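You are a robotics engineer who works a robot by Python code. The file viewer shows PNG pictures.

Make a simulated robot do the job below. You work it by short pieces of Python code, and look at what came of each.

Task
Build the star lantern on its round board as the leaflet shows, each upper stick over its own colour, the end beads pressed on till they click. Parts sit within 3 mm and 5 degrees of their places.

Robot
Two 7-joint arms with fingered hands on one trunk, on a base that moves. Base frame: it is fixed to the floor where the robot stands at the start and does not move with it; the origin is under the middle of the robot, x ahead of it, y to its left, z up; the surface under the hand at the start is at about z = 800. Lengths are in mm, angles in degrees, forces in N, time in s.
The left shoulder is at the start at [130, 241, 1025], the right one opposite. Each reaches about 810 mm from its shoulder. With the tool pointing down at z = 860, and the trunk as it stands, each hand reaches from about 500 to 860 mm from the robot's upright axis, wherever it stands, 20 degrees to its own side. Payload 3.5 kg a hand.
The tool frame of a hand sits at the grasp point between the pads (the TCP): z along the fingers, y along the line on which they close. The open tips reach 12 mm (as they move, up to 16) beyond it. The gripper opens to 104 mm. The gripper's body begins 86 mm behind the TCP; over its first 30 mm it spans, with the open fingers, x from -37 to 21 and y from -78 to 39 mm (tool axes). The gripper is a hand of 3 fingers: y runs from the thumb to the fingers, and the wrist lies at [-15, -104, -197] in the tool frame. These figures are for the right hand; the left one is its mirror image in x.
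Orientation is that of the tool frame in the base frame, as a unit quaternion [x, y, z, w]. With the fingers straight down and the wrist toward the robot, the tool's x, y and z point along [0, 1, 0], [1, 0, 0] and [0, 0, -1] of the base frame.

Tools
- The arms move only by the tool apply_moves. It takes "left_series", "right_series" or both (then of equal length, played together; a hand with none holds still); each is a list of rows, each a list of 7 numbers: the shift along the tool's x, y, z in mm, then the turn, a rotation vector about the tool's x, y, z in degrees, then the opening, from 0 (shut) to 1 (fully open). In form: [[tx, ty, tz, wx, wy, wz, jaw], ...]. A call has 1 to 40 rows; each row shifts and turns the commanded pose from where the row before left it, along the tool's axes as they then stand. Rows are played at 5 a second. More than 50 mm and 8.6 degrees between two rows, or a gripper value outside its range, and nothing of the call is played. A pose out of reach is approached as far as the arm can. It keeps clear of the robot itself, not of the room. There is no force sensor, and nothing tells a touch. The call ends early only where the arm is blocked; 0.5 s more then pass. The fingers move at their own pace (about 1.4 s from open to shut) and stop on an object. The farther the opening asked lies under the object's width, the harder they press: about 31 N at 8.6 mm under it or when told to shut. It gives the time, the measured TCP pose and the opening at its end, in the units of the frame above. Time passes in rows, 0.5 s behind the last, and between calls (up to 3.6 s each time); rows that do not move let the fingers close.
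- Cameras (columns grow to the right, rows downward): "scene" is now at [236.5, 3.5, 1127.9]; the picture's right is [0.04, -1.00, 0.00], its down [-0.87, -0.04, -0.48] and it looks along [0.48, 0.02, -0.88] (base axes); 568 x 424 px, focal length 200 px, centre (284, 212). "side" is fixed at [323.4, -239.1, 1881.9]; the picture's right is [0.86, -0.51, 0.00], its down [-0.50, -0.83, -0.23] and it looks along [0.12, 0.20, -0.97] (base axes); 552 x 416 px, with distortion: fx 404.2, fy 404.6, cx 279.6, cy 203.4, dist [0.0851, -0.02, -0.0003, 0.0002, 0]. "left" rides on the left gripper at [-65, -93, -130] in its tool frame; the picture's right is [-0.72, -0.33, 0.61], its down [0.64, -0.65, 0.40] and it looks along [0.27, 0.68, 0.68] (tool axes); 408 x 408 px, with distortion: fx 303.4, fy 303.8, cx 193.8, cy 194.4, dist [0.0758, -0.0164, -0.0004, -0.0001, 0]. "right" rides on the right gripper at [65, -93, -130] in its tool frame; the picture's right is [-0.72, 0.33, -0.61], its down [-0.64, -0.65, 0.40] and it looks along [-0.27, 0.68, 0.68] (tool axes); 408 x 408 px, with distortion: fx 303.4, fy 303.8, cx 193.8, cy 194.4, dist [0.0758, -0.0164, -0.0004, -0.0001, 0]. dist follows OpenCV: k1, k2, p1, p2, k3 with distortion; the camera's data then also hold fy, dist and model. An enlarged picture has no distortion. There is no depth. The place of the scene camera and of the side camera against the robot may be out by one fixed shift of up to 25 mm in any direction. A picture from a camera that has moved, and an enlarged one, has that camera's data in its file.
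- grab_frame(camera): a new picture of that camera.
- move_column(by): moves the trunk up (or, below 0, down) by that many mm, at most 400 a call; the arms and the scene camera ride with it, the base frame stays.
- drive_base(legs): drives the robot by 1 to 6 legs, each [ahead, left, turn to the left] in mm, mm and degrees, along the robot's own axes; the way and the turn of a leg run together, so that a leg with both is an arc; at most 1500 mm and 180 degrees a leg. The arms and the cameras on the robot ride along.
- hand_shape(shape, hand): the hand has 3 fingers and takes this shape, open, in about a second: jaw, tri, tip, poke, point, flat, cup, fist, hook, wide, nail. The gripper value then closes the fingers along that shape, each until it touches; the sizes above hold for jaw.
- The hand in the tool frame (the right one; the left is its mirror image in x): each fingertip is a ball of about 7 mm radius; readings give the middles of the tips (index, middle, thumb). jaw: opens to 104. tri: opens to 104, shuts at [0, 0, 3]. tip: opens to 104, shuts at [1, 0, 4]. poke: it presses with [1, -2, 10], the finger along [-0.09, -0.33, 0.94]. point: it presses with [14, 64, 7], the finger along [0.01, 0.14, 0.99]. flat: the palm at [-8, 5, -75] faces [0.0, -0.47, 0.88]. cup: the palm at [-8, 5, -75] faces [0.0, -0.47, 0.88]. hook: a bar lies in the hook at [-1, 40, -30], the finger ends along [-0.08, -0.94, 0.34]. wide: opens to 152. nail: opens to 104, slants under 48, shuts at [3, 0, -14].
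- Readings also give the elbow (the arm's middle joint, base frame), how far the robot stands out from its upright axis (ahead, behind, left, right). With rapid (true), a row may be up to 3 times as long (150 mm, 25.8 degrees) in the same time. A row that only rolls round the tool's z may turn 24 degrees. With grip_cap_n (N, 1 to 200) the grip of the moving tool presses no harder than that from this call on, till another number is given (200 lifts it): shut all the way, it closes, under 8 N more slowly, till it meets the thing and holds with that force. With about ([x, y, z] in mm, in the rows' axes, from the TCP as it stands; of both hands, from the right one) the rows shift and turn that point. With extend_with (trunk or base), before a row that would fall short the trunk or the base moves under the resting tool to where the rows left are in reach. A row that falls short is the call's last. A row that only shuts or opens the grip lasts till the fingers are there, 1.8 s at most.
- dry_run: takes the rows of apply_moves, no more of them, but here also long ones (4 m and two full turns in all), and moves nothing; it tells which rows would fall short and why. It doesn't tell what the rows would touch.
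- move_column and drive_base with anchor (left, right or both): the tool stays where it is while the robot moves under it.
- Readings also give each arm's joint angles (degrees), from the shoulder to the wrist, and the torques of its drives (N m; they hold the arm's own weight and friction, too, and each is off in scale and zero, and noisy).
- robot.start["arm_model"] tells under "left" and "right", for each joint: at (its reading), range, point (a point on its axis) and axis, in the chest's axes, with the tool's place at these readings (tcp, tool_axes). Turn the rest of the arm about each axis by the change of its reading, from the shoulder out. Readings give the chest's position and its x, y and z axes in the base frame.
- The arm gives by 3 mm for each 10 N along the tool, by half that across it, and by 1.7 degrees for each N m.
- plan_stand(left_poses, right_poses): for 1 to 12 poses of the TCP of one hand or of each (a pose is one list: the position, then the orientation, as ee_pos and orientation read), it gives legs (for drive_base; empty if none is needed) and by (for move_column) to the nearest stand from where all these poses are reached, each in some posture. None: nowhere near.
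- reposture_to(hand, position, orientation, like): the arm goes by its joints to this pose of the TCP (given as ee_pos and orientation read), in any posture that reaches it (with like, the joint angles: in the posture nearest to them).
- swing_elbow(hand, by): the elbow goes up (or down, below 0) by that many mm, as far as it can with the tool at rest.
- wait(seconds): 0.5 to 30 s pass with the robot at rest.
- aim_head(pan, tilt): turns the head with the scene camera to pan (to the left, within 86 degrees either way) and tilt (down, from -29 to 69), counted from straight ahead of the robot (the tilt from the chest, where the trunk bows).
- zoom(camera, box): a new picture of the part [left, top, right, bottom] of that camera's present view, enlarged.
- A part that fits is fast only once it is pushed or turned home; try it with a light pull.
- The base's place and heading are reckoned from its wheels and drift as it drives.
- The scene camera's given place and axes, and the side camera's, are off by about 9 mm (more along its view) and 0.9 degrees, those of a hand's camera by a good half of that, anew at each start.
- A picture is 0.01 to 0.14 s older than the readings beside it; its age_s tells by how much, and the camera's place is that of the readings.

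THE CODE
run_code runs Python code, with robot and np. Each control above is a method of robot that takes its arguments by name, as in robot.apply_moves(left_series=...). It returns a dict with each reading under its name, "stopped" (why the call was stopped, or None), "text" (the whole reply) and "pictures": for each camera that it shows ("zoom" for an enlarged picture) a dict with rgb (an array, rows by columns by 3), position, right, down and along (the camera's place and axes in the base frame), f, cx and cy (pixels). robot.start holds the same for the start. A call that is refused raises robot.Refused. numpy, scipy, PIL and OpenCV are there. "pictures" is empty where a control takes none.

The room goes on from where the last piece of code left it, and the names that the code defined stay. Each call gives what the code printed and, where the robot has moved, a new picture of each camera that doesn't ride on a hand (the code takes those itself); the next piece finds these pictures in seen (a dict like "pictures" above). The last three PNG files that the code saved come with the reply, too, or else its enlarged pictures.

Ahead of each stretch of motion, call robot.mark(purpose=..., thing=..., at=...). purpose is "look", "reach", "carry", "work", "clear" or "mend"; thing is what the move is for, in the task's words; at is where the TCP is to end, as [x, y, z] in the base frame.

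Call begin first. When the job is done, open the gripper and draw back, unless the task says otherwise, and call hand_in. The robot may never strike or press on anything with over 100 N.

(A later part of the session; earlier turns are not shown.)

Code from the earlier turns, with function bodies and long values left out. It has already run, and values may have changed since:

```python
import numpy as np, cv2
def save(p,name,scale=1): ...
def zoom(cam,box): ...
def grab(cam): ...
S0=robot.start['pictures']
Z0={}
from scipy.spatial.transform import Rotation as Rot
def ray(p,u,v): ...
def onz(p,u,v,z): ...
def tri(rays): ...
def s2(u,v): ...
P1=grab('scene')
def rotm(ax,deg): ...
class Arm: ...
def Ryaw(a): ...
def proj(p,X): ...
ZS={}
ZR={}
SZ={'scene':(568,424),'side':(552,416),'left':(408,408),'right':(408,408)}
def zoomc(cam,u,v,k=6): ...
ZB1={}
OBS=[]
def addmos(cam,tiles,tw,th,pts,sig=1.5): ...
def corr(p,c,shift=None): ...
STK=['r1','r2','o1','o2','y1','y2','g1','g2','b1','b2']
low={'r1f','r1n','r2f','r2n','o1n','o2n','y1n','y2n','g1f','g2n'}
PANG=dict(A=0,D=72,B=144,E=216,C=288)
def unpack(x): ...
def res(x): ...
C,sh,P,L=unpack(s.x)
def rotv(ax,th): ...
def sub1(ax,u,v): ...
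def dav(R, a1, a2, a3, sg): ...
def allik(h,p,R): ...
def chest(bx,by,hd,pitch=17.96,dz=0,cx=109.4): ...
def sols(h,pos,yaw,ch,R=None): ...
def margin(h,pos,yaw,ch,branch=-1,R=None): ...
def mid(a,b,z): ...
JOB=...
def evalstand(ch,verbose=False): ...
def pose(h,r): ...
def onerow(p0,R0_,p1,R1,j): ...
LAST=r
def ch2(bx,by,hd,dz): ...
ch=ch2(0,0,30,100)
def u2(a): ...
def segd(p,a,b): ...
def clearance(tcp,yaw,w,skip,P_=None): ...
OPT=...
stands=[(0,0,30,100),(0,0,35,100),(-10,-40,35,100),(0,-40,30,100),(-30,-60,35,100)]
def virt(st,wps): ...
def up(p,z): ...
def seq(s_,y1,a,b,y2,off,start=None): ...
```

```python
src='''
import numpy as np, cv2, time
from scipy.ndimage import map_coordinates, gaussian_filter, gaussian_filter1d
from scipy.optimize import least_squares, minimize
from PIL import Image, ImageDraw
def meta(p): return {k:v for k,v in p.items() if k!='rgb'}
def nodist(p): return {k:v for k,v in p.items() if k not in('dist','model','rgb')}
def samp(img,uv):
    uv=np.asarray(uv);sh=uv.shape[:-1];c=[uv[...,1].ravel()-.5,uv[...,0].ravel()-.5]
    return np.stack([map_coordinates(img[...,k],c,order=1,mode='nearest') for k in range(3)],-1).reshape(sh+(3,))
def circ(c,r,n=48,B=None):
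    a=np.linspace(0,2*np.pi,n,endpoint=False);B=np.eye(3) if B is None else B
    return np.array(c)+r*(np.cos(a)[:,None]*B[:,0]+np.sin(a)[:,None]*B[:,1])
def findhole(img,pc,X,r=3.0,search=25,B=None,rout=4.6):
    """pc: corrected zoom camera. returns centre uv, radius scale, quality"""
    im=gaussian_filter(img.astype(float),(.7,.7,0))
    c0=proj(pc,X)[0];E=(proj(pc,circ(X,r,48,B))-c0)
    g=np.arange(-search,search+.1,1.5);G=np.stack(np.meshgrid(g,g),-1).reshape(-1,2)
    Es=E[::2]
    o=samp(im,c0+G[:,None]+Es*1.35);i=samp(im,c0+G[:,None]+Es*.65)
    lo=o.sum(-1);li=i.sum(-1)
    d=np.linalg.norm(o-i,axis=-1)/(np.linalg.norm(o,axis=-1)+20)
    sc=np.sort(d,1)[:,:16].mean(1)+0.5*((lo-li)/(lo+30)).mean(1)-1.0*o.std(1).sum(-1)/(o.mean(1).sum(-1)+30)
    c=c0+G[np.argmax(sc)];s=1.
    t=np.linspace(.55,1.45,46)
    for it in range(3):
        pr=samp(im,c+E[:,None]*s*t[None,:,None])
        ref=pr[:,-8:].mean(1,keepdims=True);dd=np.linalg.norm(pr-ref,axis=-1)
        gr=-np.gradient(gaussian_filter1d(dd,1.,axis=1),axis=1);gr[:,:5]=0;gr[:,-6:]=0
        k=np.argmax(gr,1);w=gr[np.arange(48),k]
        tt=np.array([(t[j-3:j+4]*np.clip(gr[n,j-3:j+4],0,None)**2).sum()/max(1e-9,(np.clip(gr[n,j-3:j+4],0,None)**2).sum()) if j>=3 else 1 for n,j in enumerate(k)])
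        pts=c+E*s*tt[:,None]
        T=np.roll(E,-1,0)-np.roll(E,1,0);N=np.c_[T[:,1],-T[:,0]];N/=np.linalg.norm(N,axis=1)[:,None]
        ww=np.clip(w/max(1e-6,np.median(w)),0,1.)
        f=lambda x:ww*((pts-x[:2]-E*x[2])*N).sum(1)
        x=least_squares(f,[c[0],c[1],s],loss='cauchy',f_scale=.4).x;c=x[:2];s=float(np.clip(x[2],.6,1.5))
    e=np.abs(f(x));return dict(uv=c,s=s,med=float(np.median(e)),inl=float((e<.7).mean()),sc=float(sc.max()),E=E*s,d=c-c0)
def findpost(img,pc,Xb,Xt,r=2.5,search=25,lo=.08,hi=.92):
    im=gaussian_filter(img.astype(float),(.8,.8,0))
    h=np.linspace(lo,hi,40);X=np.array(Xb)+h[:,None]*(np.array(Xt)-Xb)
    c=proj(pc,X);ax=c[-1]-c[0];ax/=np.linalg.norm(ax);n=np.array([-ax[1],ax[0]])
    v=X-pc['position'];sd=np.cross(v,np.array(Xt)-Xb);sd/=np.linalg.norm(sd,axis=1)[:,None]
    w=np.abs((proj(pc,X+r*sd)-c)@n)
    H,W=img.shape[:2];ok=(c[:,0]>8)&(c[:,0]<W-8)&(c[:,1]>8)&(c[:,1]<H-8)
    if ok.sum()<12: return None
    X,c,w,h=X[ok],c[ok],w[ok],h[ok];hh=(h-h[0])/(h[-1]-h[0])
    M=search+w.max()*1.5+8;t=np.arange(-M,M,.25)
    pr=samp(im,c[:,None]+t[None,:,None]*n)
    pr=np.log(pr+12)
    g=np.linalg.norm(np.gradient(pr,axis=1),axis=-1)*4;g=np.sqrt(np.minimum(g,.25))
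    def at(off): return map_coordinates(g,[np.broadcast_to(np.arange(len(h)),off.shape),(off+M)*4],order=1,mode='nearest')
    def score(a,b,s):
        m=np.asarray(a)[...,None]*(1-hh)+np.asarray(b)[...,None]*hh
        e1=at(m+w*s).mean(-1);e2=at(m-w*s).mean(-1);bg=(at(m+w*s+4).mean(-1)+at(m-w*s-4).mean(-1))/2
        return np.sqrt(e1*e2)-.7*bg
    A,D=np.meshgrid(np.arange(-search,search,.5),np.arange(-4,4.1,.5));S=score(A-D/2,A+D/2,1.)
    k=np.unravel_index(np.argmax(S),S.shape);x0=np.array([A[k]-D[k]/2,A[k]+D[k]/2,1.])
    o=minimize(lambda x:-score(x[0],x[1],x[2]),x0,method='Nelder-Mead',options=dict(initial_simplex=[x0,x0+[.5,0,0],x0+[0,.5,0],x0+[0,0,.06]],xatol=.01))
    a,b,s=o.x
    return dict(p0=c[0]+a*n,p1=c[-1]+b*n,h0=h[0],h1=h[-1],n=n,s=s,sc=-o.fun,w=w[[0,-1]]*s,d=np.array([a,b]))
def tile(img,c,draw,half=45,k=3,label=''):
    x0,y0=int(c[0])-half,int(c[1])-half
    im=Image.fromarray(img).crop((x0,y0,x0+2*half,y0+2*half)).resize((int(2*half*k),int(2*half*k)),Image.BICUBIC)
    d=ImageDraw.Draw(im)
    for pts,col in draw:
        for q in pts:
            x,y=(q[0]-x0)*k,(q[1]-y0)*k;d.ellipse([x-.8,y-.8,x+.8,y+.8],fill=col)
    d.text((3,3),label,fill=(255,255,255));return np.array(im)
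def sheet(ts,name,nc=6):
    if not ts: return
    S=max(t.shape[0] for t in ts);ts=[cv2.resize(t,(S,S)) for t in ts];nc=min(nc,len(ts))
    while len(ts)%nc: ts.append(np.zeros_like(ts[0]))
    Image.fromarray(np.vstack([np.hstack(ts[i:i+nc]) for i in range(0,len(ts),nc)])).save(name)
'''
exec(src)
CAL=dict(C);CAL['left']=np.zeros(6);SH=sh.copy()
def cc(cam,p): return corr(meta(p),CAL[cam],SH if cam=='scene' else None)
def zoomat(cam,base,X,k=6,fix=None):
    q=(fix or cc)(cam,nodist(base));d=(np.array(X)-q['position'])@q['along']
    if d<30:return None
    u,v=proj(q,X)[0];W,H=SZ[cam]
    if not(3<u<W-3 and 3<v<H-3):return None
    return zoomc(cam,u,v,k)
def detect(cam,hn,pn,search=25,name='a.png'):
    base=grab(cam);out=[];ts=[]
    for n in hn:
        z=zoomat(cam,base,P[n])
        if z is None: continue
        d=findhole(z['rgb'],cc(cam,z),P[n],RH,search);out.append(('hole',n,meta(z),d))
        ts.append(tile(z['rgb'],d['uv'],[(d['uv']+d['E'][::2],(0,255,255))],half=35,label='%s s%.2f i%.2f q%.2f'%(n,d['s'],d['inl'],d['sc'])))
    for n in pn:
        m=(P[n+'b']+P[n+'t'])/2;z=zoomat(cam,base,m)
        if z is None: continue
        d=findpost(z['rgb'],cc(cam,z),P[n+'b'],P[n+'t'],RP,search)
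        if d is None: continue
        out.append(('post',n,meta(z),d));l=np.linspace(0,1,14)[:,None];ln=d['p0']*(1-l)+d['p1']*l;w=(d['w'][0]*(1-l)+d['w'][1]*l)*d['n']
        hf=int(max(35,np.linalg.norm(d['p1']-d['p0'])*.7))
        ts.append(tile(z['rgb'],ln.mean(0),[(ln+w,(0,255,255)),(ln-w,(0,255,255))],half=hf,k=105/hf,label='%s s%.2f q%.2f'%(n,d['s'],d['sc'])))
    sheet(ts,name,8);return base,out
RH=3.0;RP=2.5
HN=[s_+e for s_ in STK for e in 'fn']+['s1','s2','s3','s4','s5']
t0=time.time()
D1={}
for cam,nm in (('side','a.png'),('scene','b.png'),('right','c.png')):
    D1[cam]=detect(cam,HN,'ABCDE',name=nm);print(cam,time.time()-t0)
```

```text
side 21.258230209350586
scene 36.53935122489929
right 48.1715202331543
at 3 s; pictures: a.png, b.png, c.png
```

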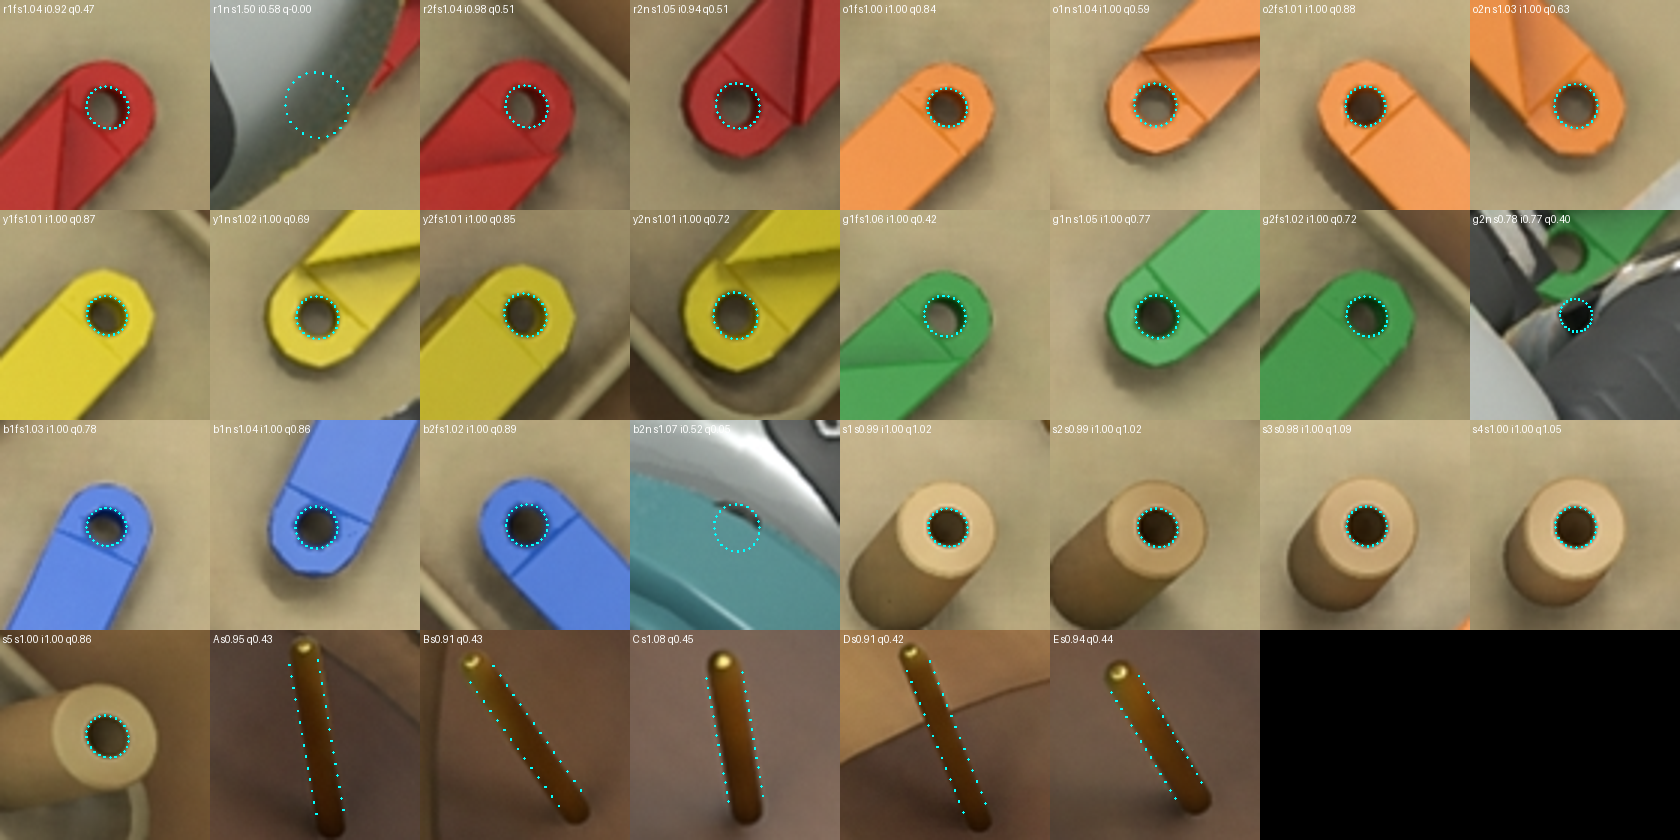

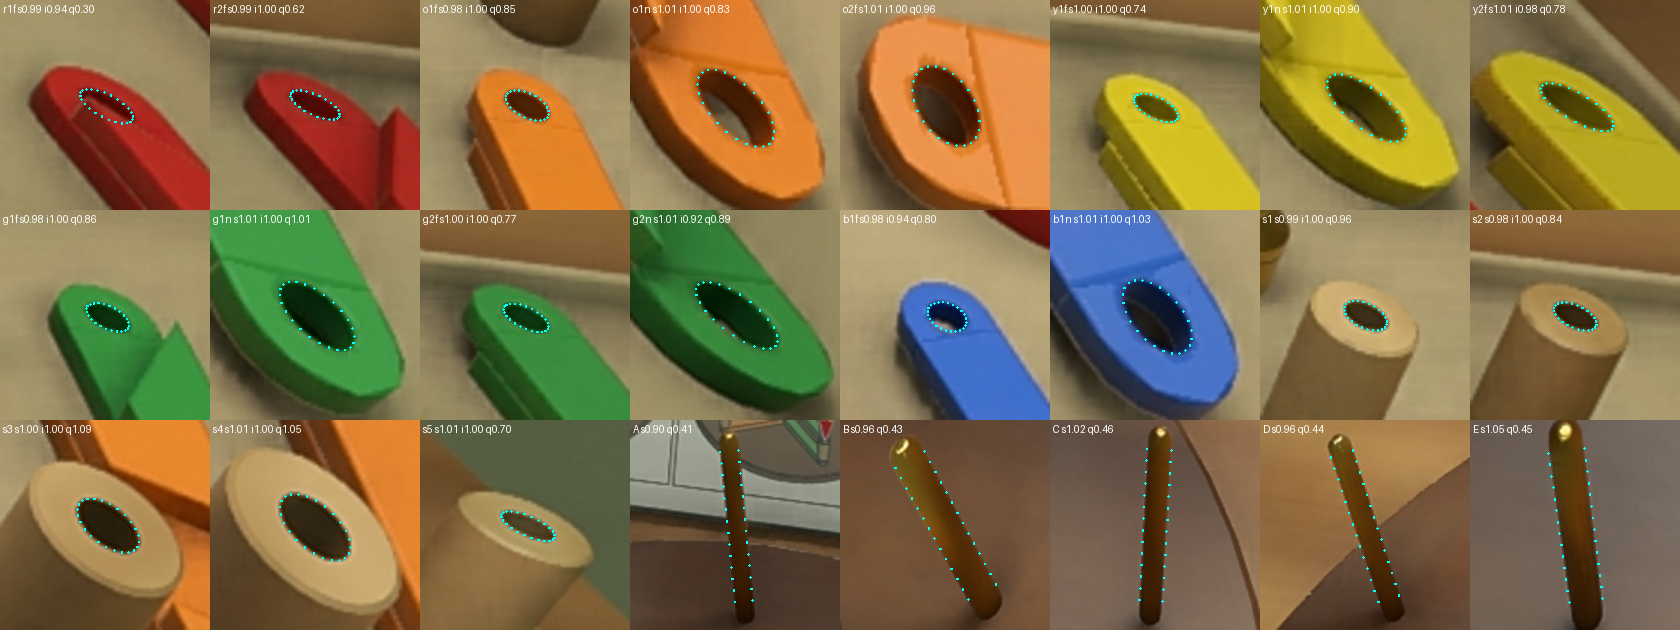

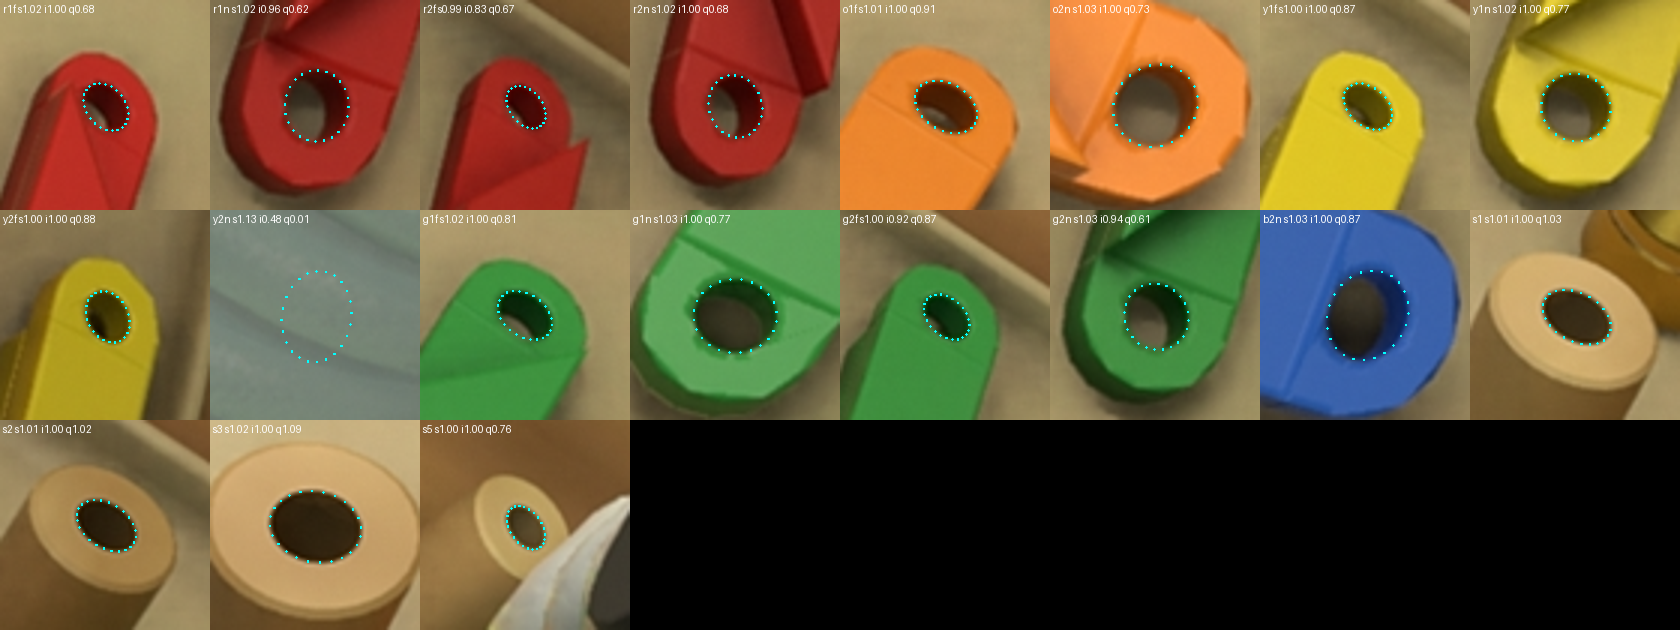

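```python
src2='''
from scipy.sparse import lil_matrix
VIEWS=[]  # dict(cam,epoch,obs=[(kind,name,meta,data)])
def good(o):
    d=o[3]
    if o[0]=='hole': return d['inl']>=.88 and .93<d['s']<1.08 and d['sc']>.4
    if o[0]=='post': return d['sc']>.3 and .84<d['s']<1.14
    return True
def addview(cam,epoch,obs,tag=''):
    obs=[o for o in obs if good(o)]
    if obs: VIEWS.append(dict(cam=cam,epoch=epoch,obs=obs,tag=tag))
    return len(obs)
PN=HN+['k1','k2','k3','k4','k5']
G=dict(side=CAL['side'].copy(),scene=CAL['scene'].copy(),right=CAL['right'].copy(),left=np.zeros(6),sh=SH.copy(),drift=np.zeros(3),
       dims=np.array([794.5,10,36,16,240.]),board=np.array([392.7,228.3,806.5,12.7,65,4]),xy=np.array([P[n][:2] for n in PN]).ravel())
GK=list(G.keys())
def gpack(G): return np.concatenate([G[k] for k in GK])
def gunpack(x):
    o={};i=0
    for k in GK: o[k]=x[i:i+len(G[k])];i+=len(G[k])
    return o,i
def world(g):
    zt,h,hs,hk,L=g['dims'];bx,by,bz,ba,ph,rh=g['board'];W={}
    for i,n in enumerate(PN):
        W[n]=np.r_[g['xy'][2*i:2*i+2],zt+(hs if n[0]=='s' else hk if n[0]=='k' else h/2 if n in low else h)]
    r=L/2/np.sin(np.radians(72))
    for k,a in PANG.items():
        xy=np.array([bx,by])+r*u2(a+ba)[:2];W[k+'b']=np.r_[xy,bz];W[k+'t']=np.r_[xy,bz+ph]
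    W['O']=np.array([bx,by,bz+rh]);return W
CAMT=dict(right=np.array([65,-93,-130.]),left=np.array([-65,-93,-130.]))
def campose(cam,p,g,nz=None,epoch=1):
    B=np.array([p['right'],p['down'],p['along']],float).T
    U,_,Vt=np.linalg.svd(B);B=U@Vt;c=g[cam]
    o=np.array(p['position'])+B@c[:3]+(g['sh'] if cam=='scene' else 0);B2=B@Rot.from_rotvec(np.radians(c[3:6])).as_matrix()
    if nz is not None and cam!='side':
        piv=o+B2[:,2]*(170 if cam!='scene' else 0);Rn=Rot.from_rotvec(np.radians(nz[3:])).as_matrix()
        o=piv+Rn@(o-piv)+nz[:3];B2=Rn@B2
    if epoch==0 and cam!='side':
        Rd=rotm([0,0,1],g['drift'][2]);o=Rd@o+np.r_[g['drift'][:2],0];B2=Rd@B2
    return o,B2
def pj(o,B,p,X):
    v=(X-o)@B;return np.array([v[0]/v[2]*p['f']+p['cx'],v[1]/v[2]*p['f']+p['cy']])
def vres(V,g,W,nz):
    o,B=campose(V['cam'],V['obs'][0][2],g,nz,V['epoch']);r=[]
    for kind,n,p,d in V['obs']:
        if kind=='hole': r+=list((pj(o,B,p,W[n])-d['uv'])/.5)
        elif kind=='pt': r+=list((pj(o,B,p,W[n])-d['uv'])/d['sig'])
        elif kind=='post':
            a=pj(o,B,p,W[n+'b']);b=pj(o,B,p,W[n+'t']);t=(b-a)/np.linalg.norm(b-a);nn=np.array([-t[1],t[0]])
            r+=[(d['p0']-a)@nn/.6,(d['p1']-a)@nn/.6]
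    return np.array(r)
NZS=np.array([.5,.5,.5,.1,.1,.1])
EXTRA=[]
def prior(g,W):
    r=[(np.linalg.norm((W[s+'f']-W[s+'n'])[:2])-g['dims'][4])/.05 for s in STK]
    r+=list(g['side']/[15,15,18,.6,.6,.6])+list(g['scene']/[5,5,8,.6,.6,.6])+list(g['right']/[3,3,4,.35,.35,.35])+list(g['left']/[3,3,4,.35,.35,.35])+list(g['sh']/12)+list(g['drift']/[8,8,1.5])
    for f in EXTRA: r+=list(np.atleast_1d(f(g,W)))
    return np.array(r)
def BA(iters=6,verbose=True):
    global G,P
    x=gpack(G);ng=len(x);N=[V.get('nz',np.zeros(6)).copy() for V in VIEWS];nv=len(VIEWS)
    def allr(x):
        g,_=gunpack(x);W=world(g);return [vres(V,g,W,n) for V,n in zip(VIEWS,N)],prior(g,W)
    for it in range(iters):
        rv,rp=allr(x);r0=np.concatenate(rv+[rp]);m=len(r0)
        J=np.zeros((m+6*nv,ng+6*nv))
        for i in range(ng):
            y=x.copy();y[i]+=1e-3;a,b=allr(y);J[:m,i]=(np.concatenate(a+[b])-r0)/1e-3
        g,_=gunpack(x);W=world(g);k=0
        for j,V in enumerate(VIEWS):
            for i in range(6):
                n=N[j].copy();n[i]+=1e-3;J[k:k+len(rv[j]),ng+6*j+i]=(vres(V,g,W,n)-rv[j])/1e-3
                J[m+6*j+i,ng+6*j+i]=1/NZS[i]
            k+=len(rv[j])
        r=np.r_[r0,np.ravel(np.array(N)/NZS)];w=np.ones(len(r))
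        if it>0: w[:k]=1/np.sqrt(1+(r[:k]/2.5)**2)
        Jw=J*w[:,None];H=Jw.T@Jw+1e-6*np.eye(J.shape[1]);dx=-np.linalg.solve(H,Jw.T@(r*w))
        x=x+dx[:ng];N=[n+dx[ng+6*j:ng+6*j+6] for j,n in enumerate(N)]
        if np.abs(dx).max()<.01: break
    g,_=gunpack(x);G={k:v.copy() for k,v in g.items()};P=world(G)
    for V,n in zip(VIEWS,N):V['nz']=n
    sd,_=gunpack(np.sqrt(np.diag(np.linalg.inv(H)))[:ng])
    if verbose:
        with np.printoptions(precision=2):
            for k in GK[:-1]: print(k,G[k],'+-',sd[k])
            rv,_=allr(x)
            for V,r in list(zip(VIEWS,rv))[-verbose if verbose is not True else 0:]: print(V['cam'],V['tag'],len(V['obs']),'rms %.2f max %.1f'%(np.sqrt((r**2).mean()),np.abs(r).max()),V['nz'])
EPOCH=0
def cc(cam,p,nz=None):
    o,B=campose(cam,p,G,nz,EPOCH);q=meta(p);q['position']=o;q['right'],q['down'],q['along']=B.T;return q
'''
exec(src2)
def fromtiles(cam,tiles,hn,pn):
    out=[]
    for n in hn:
        best=None
        for z in tiles:
            u,v=proj(cc(cam,z),P[n])[0];H,W=z['rgb'].shape[:2];m=min(u,v,W-u,H-v)
            if m>22 and(best is None or m>best[0]):best=(m,z)
        if best: out.append(('hole',n,meta(best[1]),findhole(best[1]['rgb'],cc(cam,best[1]),P[n],RH,8)))
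    for n in pn:
        best=None
        for z in tiles:
            u,v=proj(cc(cam,z),(P[n+'b']+P[n+'t'])/2)[0];H,W=z['rgb'].shape[:2];m=min(u,v,W-u,H-v)
            if m>22 and(best is None or m>best[0]):best=(m,z)
        if best:
            d=findpost(best[1]['rgb'],cc(cam,best[1]),P[n+'b'],P[n+'t'],RP,8)
            if d: out.append(('post',n,meta(best[1]),d))
    return out
def manual(cam,ref,f):
    return [('pt',o[2],o[1],dict(uv=np.array(o[3:5]),sig=2.)) for o in OBS if o[0]==cam and np.allclose(o[1]['along'],ref['along']) and f(o[2])]
isman=lambda n:n[0].isupper() or n[0]=='k'
print(addview('side',0,fromtiles('side',list(ZS.values()),HN,'')+D1['side'][1]+manual('side',S0['side'],isman),'side'))
print(addview('scene',0,fromtiles('scene',list(Z0.values()),HN,'ABCDE')+manual('scene',S0['scene'],isman),'s0'))
print(addview('scene',0,fromtiles('scene',list(ZB1.values()),[],'ABCDE')+manual('scene',ZB1['A'],isman),'s1'))
print(addview('scene',0,D1['scene'][1],'s2'))
print(addview('right',0,fromtiles('right',list(ZR.values()),HN,'')+manual('right',S0['right'],isman),'r0'))
print(addview('right',0,D1['right'][1],'r1'))
BA()
```

```text
63
43
16
23
15
17
side [-5.1   3.92  5.9  -0.15  0.32 -0.09] +- [7.58 7.88 4.96 0.08 0.14 0.53]
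scene [ -0.86   7.22 -10.11  -0.15  -0.16   0.01] +- [4.1  2.11 2.35 0.07 0.14 0.13]
right [ 1.1  -1.06 -0.24 -0.17 -0.12  0.07] +- [2.88 2.87 3.71 0.13 0.11 0.14]
left [0. 0. 0. 0. 0. 0.] +- [3.   3.   4.   0.35 0.35 0.35]
sh [-12.27   1.29 -15.1 ] +- [3.85 4.94 4.19]
drift [ 1.66 -0.05  0.17] +- [7.12 7.13 0.56]
dims [799.35  10.03  35.1   15.67 238.34] +- [4.07 0.19 0.26 0.58 1.24]
board [393.07 224.28 810.93  12.78  64.19   3.7 ] +- [8.03 8.37 4.01 0.55 0.5  0.98]
side side 63 rms 0.37 max 1.7 [0. 0. 0. 0. 0. 0.]
scene s0 43 rms 0.33 max 1.2 [-0.02  0.07  0.06 -0.    0.03 -0.  ]
scene s1 16 rms 0.55 max 1.5 [-0.19  0.03 -0.08 -0.   -0.05  0.01]
scene s2 23 rms 0.25 max 1.0 [ 0.19 -0.09 -0.01  0.01  0.03  0.  ]
right r0 15 rms 0.21 max 0.7 [-0.32 -0.52 -0.14 -0.02 -0.01 -0.07]
right r1 17 rms 0.28 max 0.9 [0.34 0.51 0.17 0.03 0.03 0.06]
at 3 s; pictures: none, as the robot has not moved
```

```python
print(D1['scene'][0]['along'].round(3).tolist(),D1['scene'][0]['position'],P1['along'].round(3).tolist(),P1['position'])
robot.mark(purpose='reach',thing='red stick',at=[485,-94,1141])
r=robot.drive_base(legs=[[-35,-42.5,33]]);LAST=r
print(r['text'])
```

```text
[0.803, 0.323, -0.501] [ 215.4   46.  1289.3] [0.803, 0.323, -0.5] [ 267.1   46.  1185.4]
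time: 5.3
left_ee_pos: [337.3, 308.6, 1248.1]
left_orientation: [0.486, 0.874, -0.001, 0.0]
left_width: 103.9
left_shape: jaw
left_fingertips: [[-6.1, 58.2, 2.8], [11.8, 59.1, 4.4], [-0.7, -58.3, 1.5]]
left_joint angles: [127.8, 23.7, -60.3, 90.0, 79.6, -115.1, 61.5]
left_joint torques: [15.29, -0.46, 2.89, -1.38, -0.4, 0.35, -0.01]
left_elbow: [84.9, 420.6, 1269.1]
right_ee_pos: [483.3, -102.1, 1141.4]
right_orientation: [0.485, 0.875, -0.003, 0.0]
right_width: 103.5
right_shape: jaw
right_fingertips: [[6.0, 57.7, 3.2], [-11.1, 58.7, 4.3], [0.0, -59.3, 1.8]]
right_joint angles: [96.4, 66.1, -30.7, 127.5, 89.2, -115.3, 52.7]
right_joint torques: [6.95, 0.86, 4.09, -1.01, -0.47, 0.55, 0.04]
right_elbow: [441.8, -362.1, 1138.4]
trunk travel left (down, up): [-225.0, 529.0]
robot x, y, heading: [-21.9, -47.6, 31.7]
stands out: [569.0, 240.0, 413.0, 586.0]
chest position: [37.7, -11.4, 1130.2]
chest axes: [[0.8319, 0.5193, -0.1957], [-0.5295, 0.8483, 0.0002], [0.1661, 0.1035, 0.9807]]
head pan, tilt: [21.9, 30.0]
at 5 s; pictures: scene, side
```

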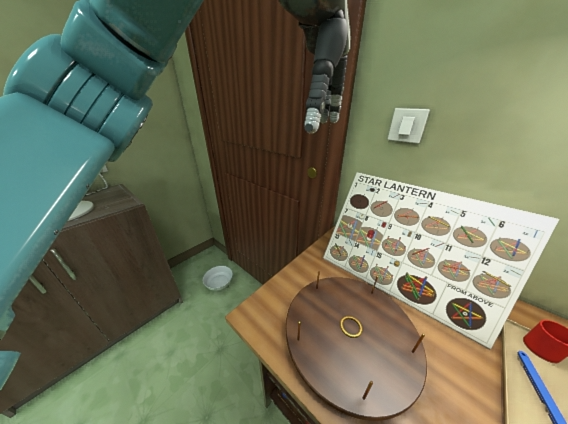

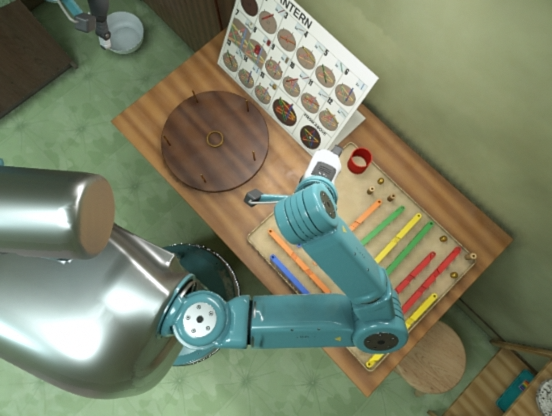

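```python
EPOCH=1
def detect(cam,hn,pn,search=14,name='a.png',nz=None):
    base=grab(cam);out=[];ts=[];fix=lambda c,p:cc(c,p,nz)
    for n in hn:
        z=zoomat(cam,base,P[n],fix=fix)
        if z is None: continue
        d=findhole(z['rgb'],fix(cam,z),P[n],RH,search);out.append(('hole',n,meta(z),d))
        ts.append(tile(z['rgb'],d['uv'],[(d['uv']+d['E'][::2],(0,255,255) if good(out[-1]) else (255,0,255))],half=35,label='%s s%.2f i%.2f q%.2f d%d,%d'%(n,d['s'],d['inl'],d['sc'],*d['d'])))
    for n in pn:
        m=(P[n+'b']+P[n+'t'])/2;z=zoomat(cam,base,m,fix=fix,k=6 if np.linalg.norm(m-base['position'])>300 else 4)
        if z is None: continue
        d=findpost(z['rgb'],fix(cam,z),P[n+'b'],P[n+'t'],RP,search,lo=PLO.get(n,.08))
        if d is None: continue
        out.append(('post',n,meta(z),d));l=np.linspace(0,1,14)[:,None];ln=d['p0']*(1-l)+d['p1']*l;w=(d['w'][0]*(1-l)+d['w'][1]*l)*d['n']
        hf=int(max(35,np.linalg.norm(d['p1']-d['p0'])*.7));col=(0,255,255) if good(out[-1]) else (255,0,255)
        ts.append(tile(z['rgb'],ln.mean(0),[(ln+w,col),(ln-w,col)],half=hf,k=105/hf,label='%s s%.2f q%.2f d%d,%d'%(n,d['s'],d['sc'],*d['d'])))
    if name: sheet(ts,name,8)
    return base,out
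PLO={}
b1_,o1_=detect('scene',HN,'ABCDE',45,'a.png')
b2_,o2_=detect('right',HN,'ABCDE',45,'b.png')
robot.mark(purpose='look',thing='board and sticks',at=[483,-102,1141])
r=robot.aim_head(pan=-27,tilt=54);LAST=r
save(np.hstack([grab('left')['rgb'],b2_['rgb']]),'c.png',1.5)
```

```text
at 7 s; pictures: scene, side, a.png, b.png, c.png
```

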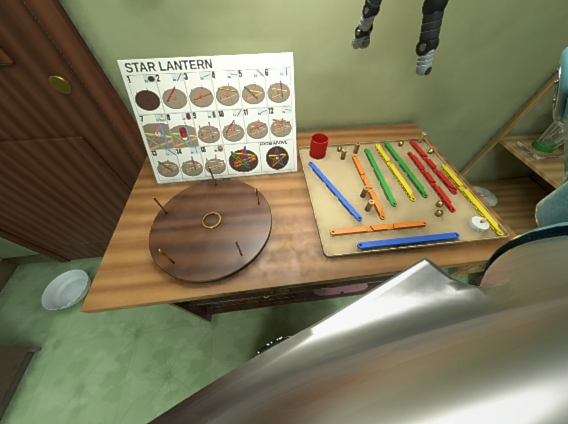

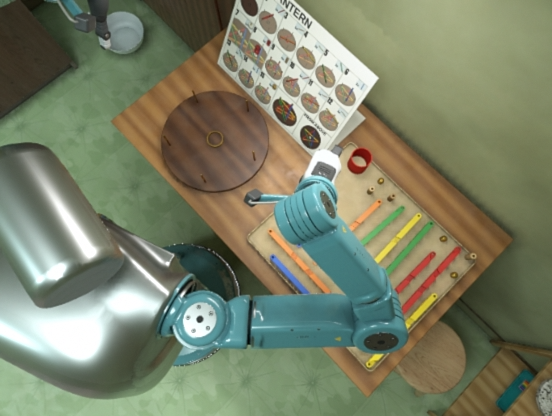

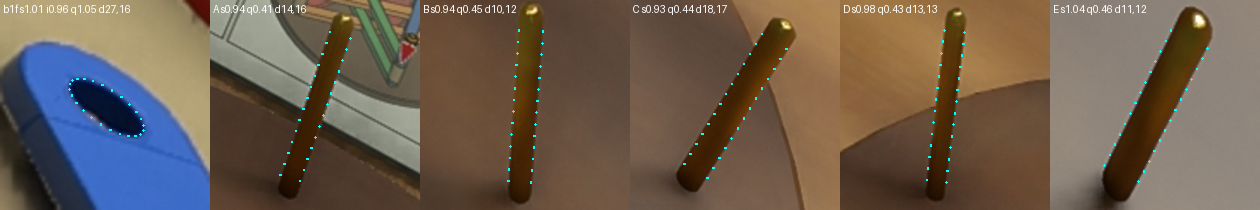

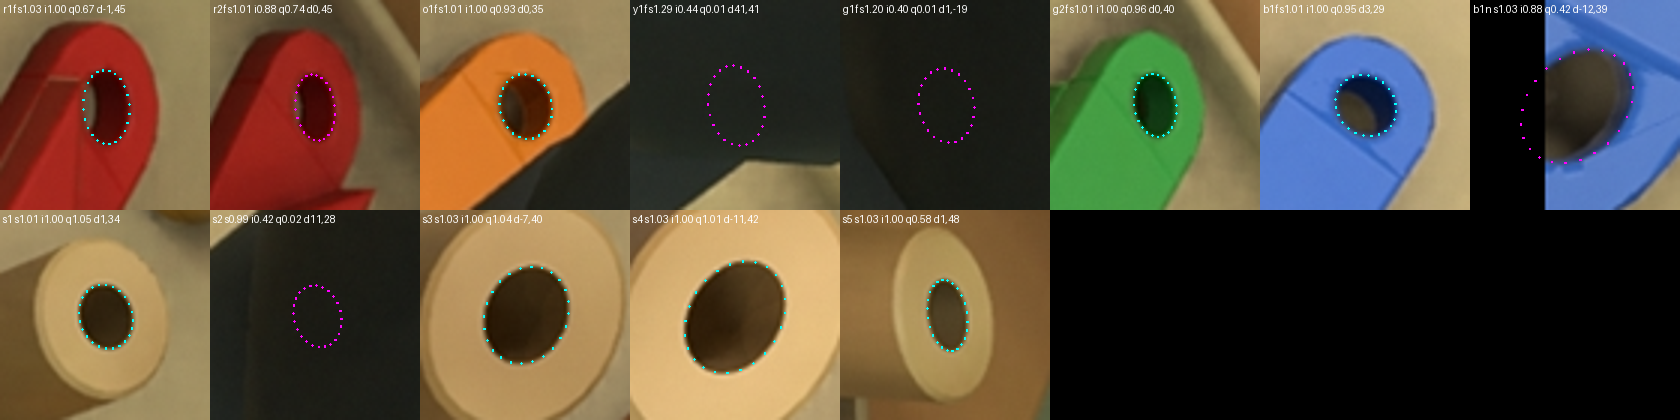

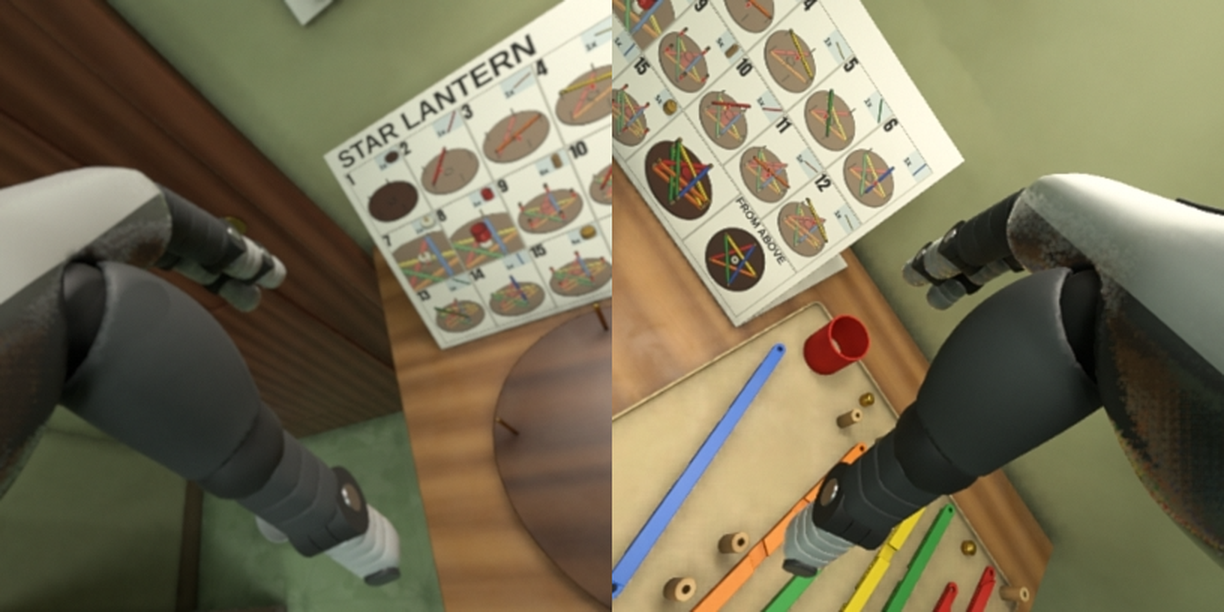

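```python
addview('scene',1,o1_,'s3');addview('right',1,o2_,'r2')
BA()
b,o=detect('scene',HN,'ABCDE',20,'a.png');addview('scene',1,o,'s4')
b,o=detect('left',[],'ABCDE',40,'b.png');addview('left',1,o,'l0')
BA()
```

```text
side [-6.64  9.1   7.09 -0.18  0.49  0.59] +- [3.06 2.53 4.18 0.08 0.08 0.17]
scene [ -2.27   8.12 -10.08  -0.16  -0.2   -0.03] +- [2.91 1.69 1.98 0.06 0.14 0.12]
right [ 1.63 -0.57 -0.08 -0.13 -0.13  0.01] +- [2.7  2.26 3.09 0.12 0.09 0.13]
left [0. 0. 0. 0. 0. 0.] +- [3.   3.   4.   0.35 0.35 0.35]
sh [-11.49  -1.77 -14.82] +- [1.89 2.   3.89]
drift [ 1.09  1.03 -0.59] +- [1.43 1.23 0.08]
dims [800.32  10.    35.01  15.63 237.59] +- [4.01 0.19 0.25 0.58 1.1 ]
board [394.56 217.87 811.73  12.08  63.99   3.65] +- [2.64 2.79 3.96 0.18 0.47 0.97]
side side 63 rms 0.37 max 1.7 [0. 0. 0. 0. 0. 0.]
scene s0 43 rms 0.33 max 1.2 [-0.01  0.01  0.13 -0.03  0.02  0.01]
scene s1 16 rms 0.55 max 1.5 [-0.25  0.05  0.04  0.01 -0.05  0.01]
scene s2 23 rms 0.26 max 1.0 [ 0.29 -0.06 -0.1   0.02  0.03  0.01]
right r0 15 rms 0.22 max 0.7 [-0.36 -0.55 -0.33 -0.02  0.01 -0.07]
right r1 17 rms 0.27 max 0.8 [ 0.34  0.55 -0.25  0.03  0.05  0.05]
scene s3 6 rms 0.92 max 2.2 [-0.05 -0.01 -0.09 -0.01  0.02 -0.01]
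right r2 8 rms 0.27 max 0.6 [ 0.05  0.01  0.62  0.01 -0.03  0.03]
side [-7.42  9.34  7.06 -0.18  0.5   0.62] +- [2.38 2.14 3.92 0.08 0.07 0.15]
scene [-2.98  8.35 -9.73 -0.17 -0.17 -0.01] +- [1.63 1.45 1.39 0.05 0.11 0.11]
right [ 1.19 -0.75 -0.52 -0.15 -0.12  0.03] +- [2.33 1.85 2.74 0.11 0.09 0.11]
left [-0.78 -0.29  1.55  0.21 -0.04 -0.24] +- [2.52 2.29 3.17 0.27 0.22 0.27]
sh [-11.52  -1.94 -14.3 ] +- [1.67 1.92 3.66]
drift [ 0.6   0.8  -0.59] +- [0.65 0.65 0.07]
dims [800.47   9.99  35.    15.62 237.55] +- [3.77 0.17 0.22 0.57 0.91]
board [394.   218.09 811.91  12.05  63.98   3.65] +- [1.83 1.7  3.74 0.15 0.44 0.97]
side side 63 rms 0.37 max 1.7 [0. 0. 0. 0. 0. 0.]
scene s0 43 rms 0.33 max 1.2 [-0.08  0.03  0.15 -0.01  0.01  0.  ]
scene s1 16 rms 0.55 max 1.5 [-0.25  0.05  0.03  0.01 -0.05  0.01]
scene s2 23 rms 0.26 max 1.0 [ 0.29 -0.05 -0.12  0.02  0.02  0.01]
right r0 15 rms 0.21 max 0.7 [-0.33 -0.56 -0.33 -0.02  0.   -0.08]
right r1 17 rms 0.27 max 0.8 [ 0.37  0.53 -0.27  0.03  0.04  0.04]
scene s3 6 rms 0.92 max 2.2 [-0.06 -0.   -0.08 -0.01  0.01 -0.01]
right r2 8 rms 0.26 max 0.6 [-0.03 -0.    0.63  0.01 -0.02  0.03]
scene s4 26 rms 0.30 max 1.3 [ 0.08 -0.03 -0.   -0.    0.02  0.  ]
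left l0 2 rms 0.34 max 0.5 [ 0.02  0.03  0.   -0.01 -0.02  0.  ]
at 7 s; pictures: a.png, b.png
```

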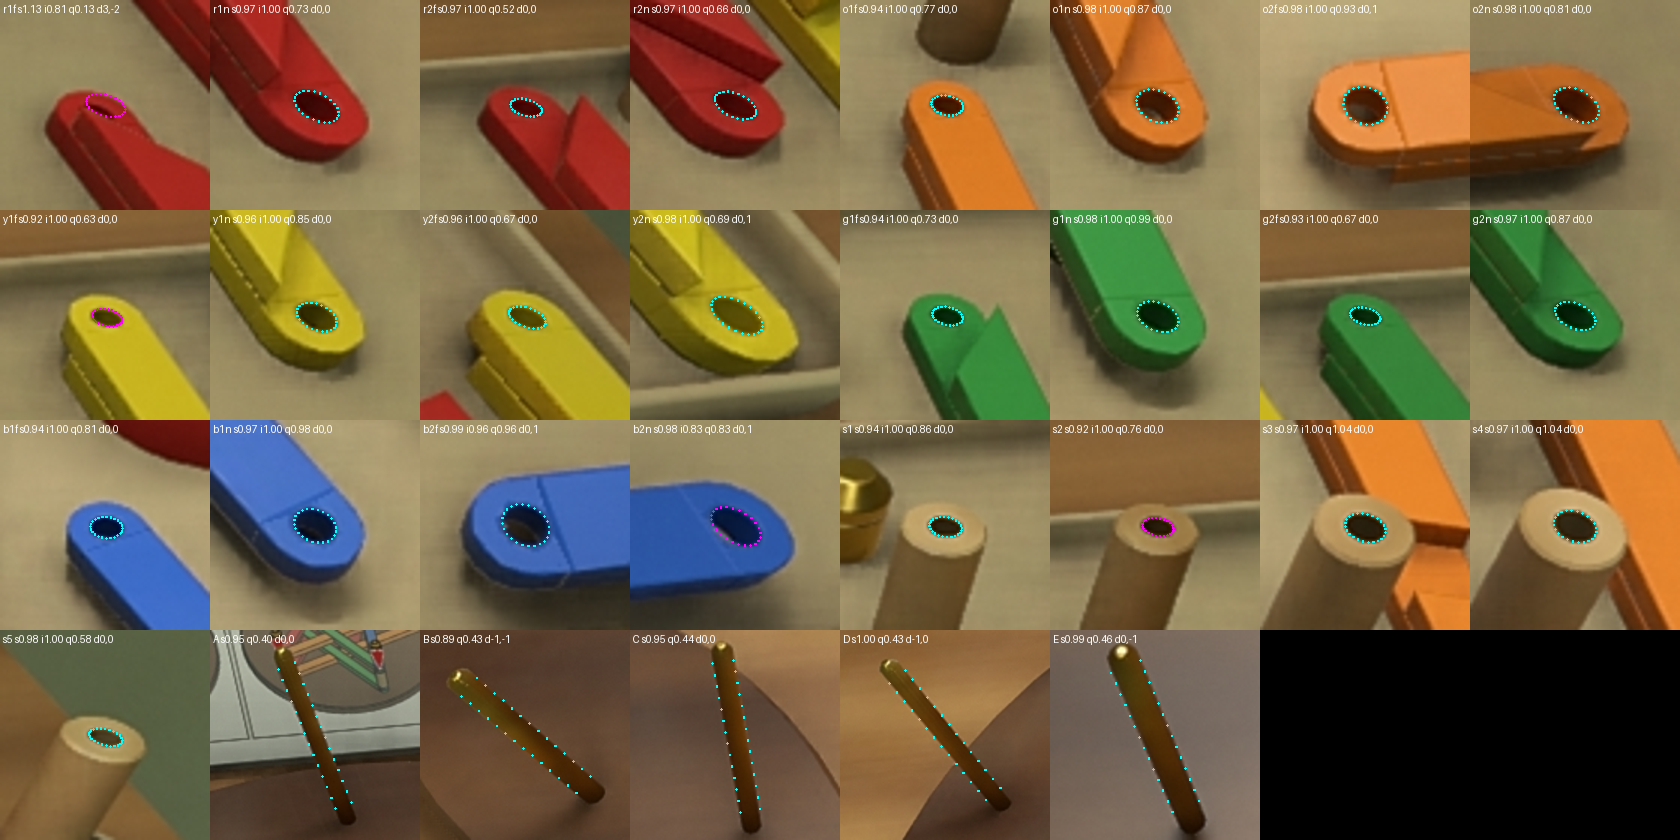

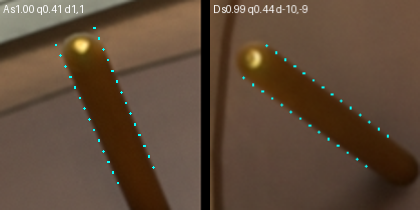

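```python
EXTRA.append(lambda g,W:(g['dims'][4]-237.76)/.1)
BA(verbose=1)
def tips(r,h='right'):
    p,R=pose(h,r);return p+np.array(r[h+'_fingertips'])@R.T
def overlay(z,pc,pts=(),balls=(),k=2,col=(0,255,255)):
    im=Image.fromarray(z['rgb']).resize((int(z['rgb'].shape[1]*k),int(z['rgb'].shape[0]*k)),Image.BICUBIC);d=ImageDraw.Draw(im)
    for X in pts:
        for q in proj(pc,X)*k: d.ellipse([q[0]-1,q[1]-1,q[0]+1,q[1]+1],fill=col)
    for X,rr in balls:
        v=X-pc['position'];v/=np.linalg.norm(v);a=np.cross(v,[0,0,1.]);a/=np.linalg.norm(a);B=np.c_[a,np.cross(v,a),v]
        for q in proj(pc,np.vstack([circ(X,rr,40,B),X]))*k: d.ellipse([q[0]-1,q[1]-1,q[0]+1,q[1]+1],fill=(255,0,255))
    return np.array(im)
T=tips(LAST);ims=[]
bs=grab('scene');br=grab('right')
for X in (T[0],T[2]):
    z=zoomat('scene',bs,X);ims.append(overlay(z,cc('scene',z),balls=[(t,7) for t in T],k=1.4))
save(np.hstack(ims),'a.png');ims=[]
for X in (T[0],T[2]):
    z=zoomat('right',br,X,k=4);ims.append(overlay(z,cc('right',z),balls=[(t,7) for t in T],k=1.8))
save(np.hstack(ims),'b.png');ims=[]
T=tips(LAST,'left');bl=grab('left')
for X in (T[0],T[2]):
    z=zoomat('left',bl,X,k=4);ims.append(overlay(z,cc('left',z),balls=[(t,7) for t in T],k=1.8))
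save(np.hstack(ims),'c.png')
```

```text
side [-7.16  9.31  6.55 -0.18  0.5   0.62] +- [2.07 2.14 3.22 0.08 0.07 0.15]
scene [-2.99  8.28 -9.64 -0.17 -0.17 -0.01] +- [1.63 1.42 1.34 0.05 0.11 0.11]
right [ 1.33 -0.67 -0.35 -0.15 -0.12  0.03] +- [2.24 1.82 2.63 0.11 0.09 0.11]
left [-0.83 -0.33  1.68  0.22 -0.05 -0.24] +- [2.51 2.28 3.12 0.27 0.22 0.27]
sh [-11.61  -1.96 -14.37] +- [1.62 1.92 3.64]
drift [ 0.67  0.79 -0.59] +- [0.58 0.64 0.07]
dims [800.05  10.    35.03  15.64 237.76] +- [3.25 0.17 0.17 0.57 0.1 ]
board [394.24 218.26 811.5   12.05  64.04   3.66] +- [1.49 1.53 3.27 0.15 0.37 0.97]
left l0 2 rms 0.33 max 0.5 [ 0.02  0.03  0.   -0.01 -0.02  0.  ]
at 7 s; pictures: a.png, b.png, c.png
```

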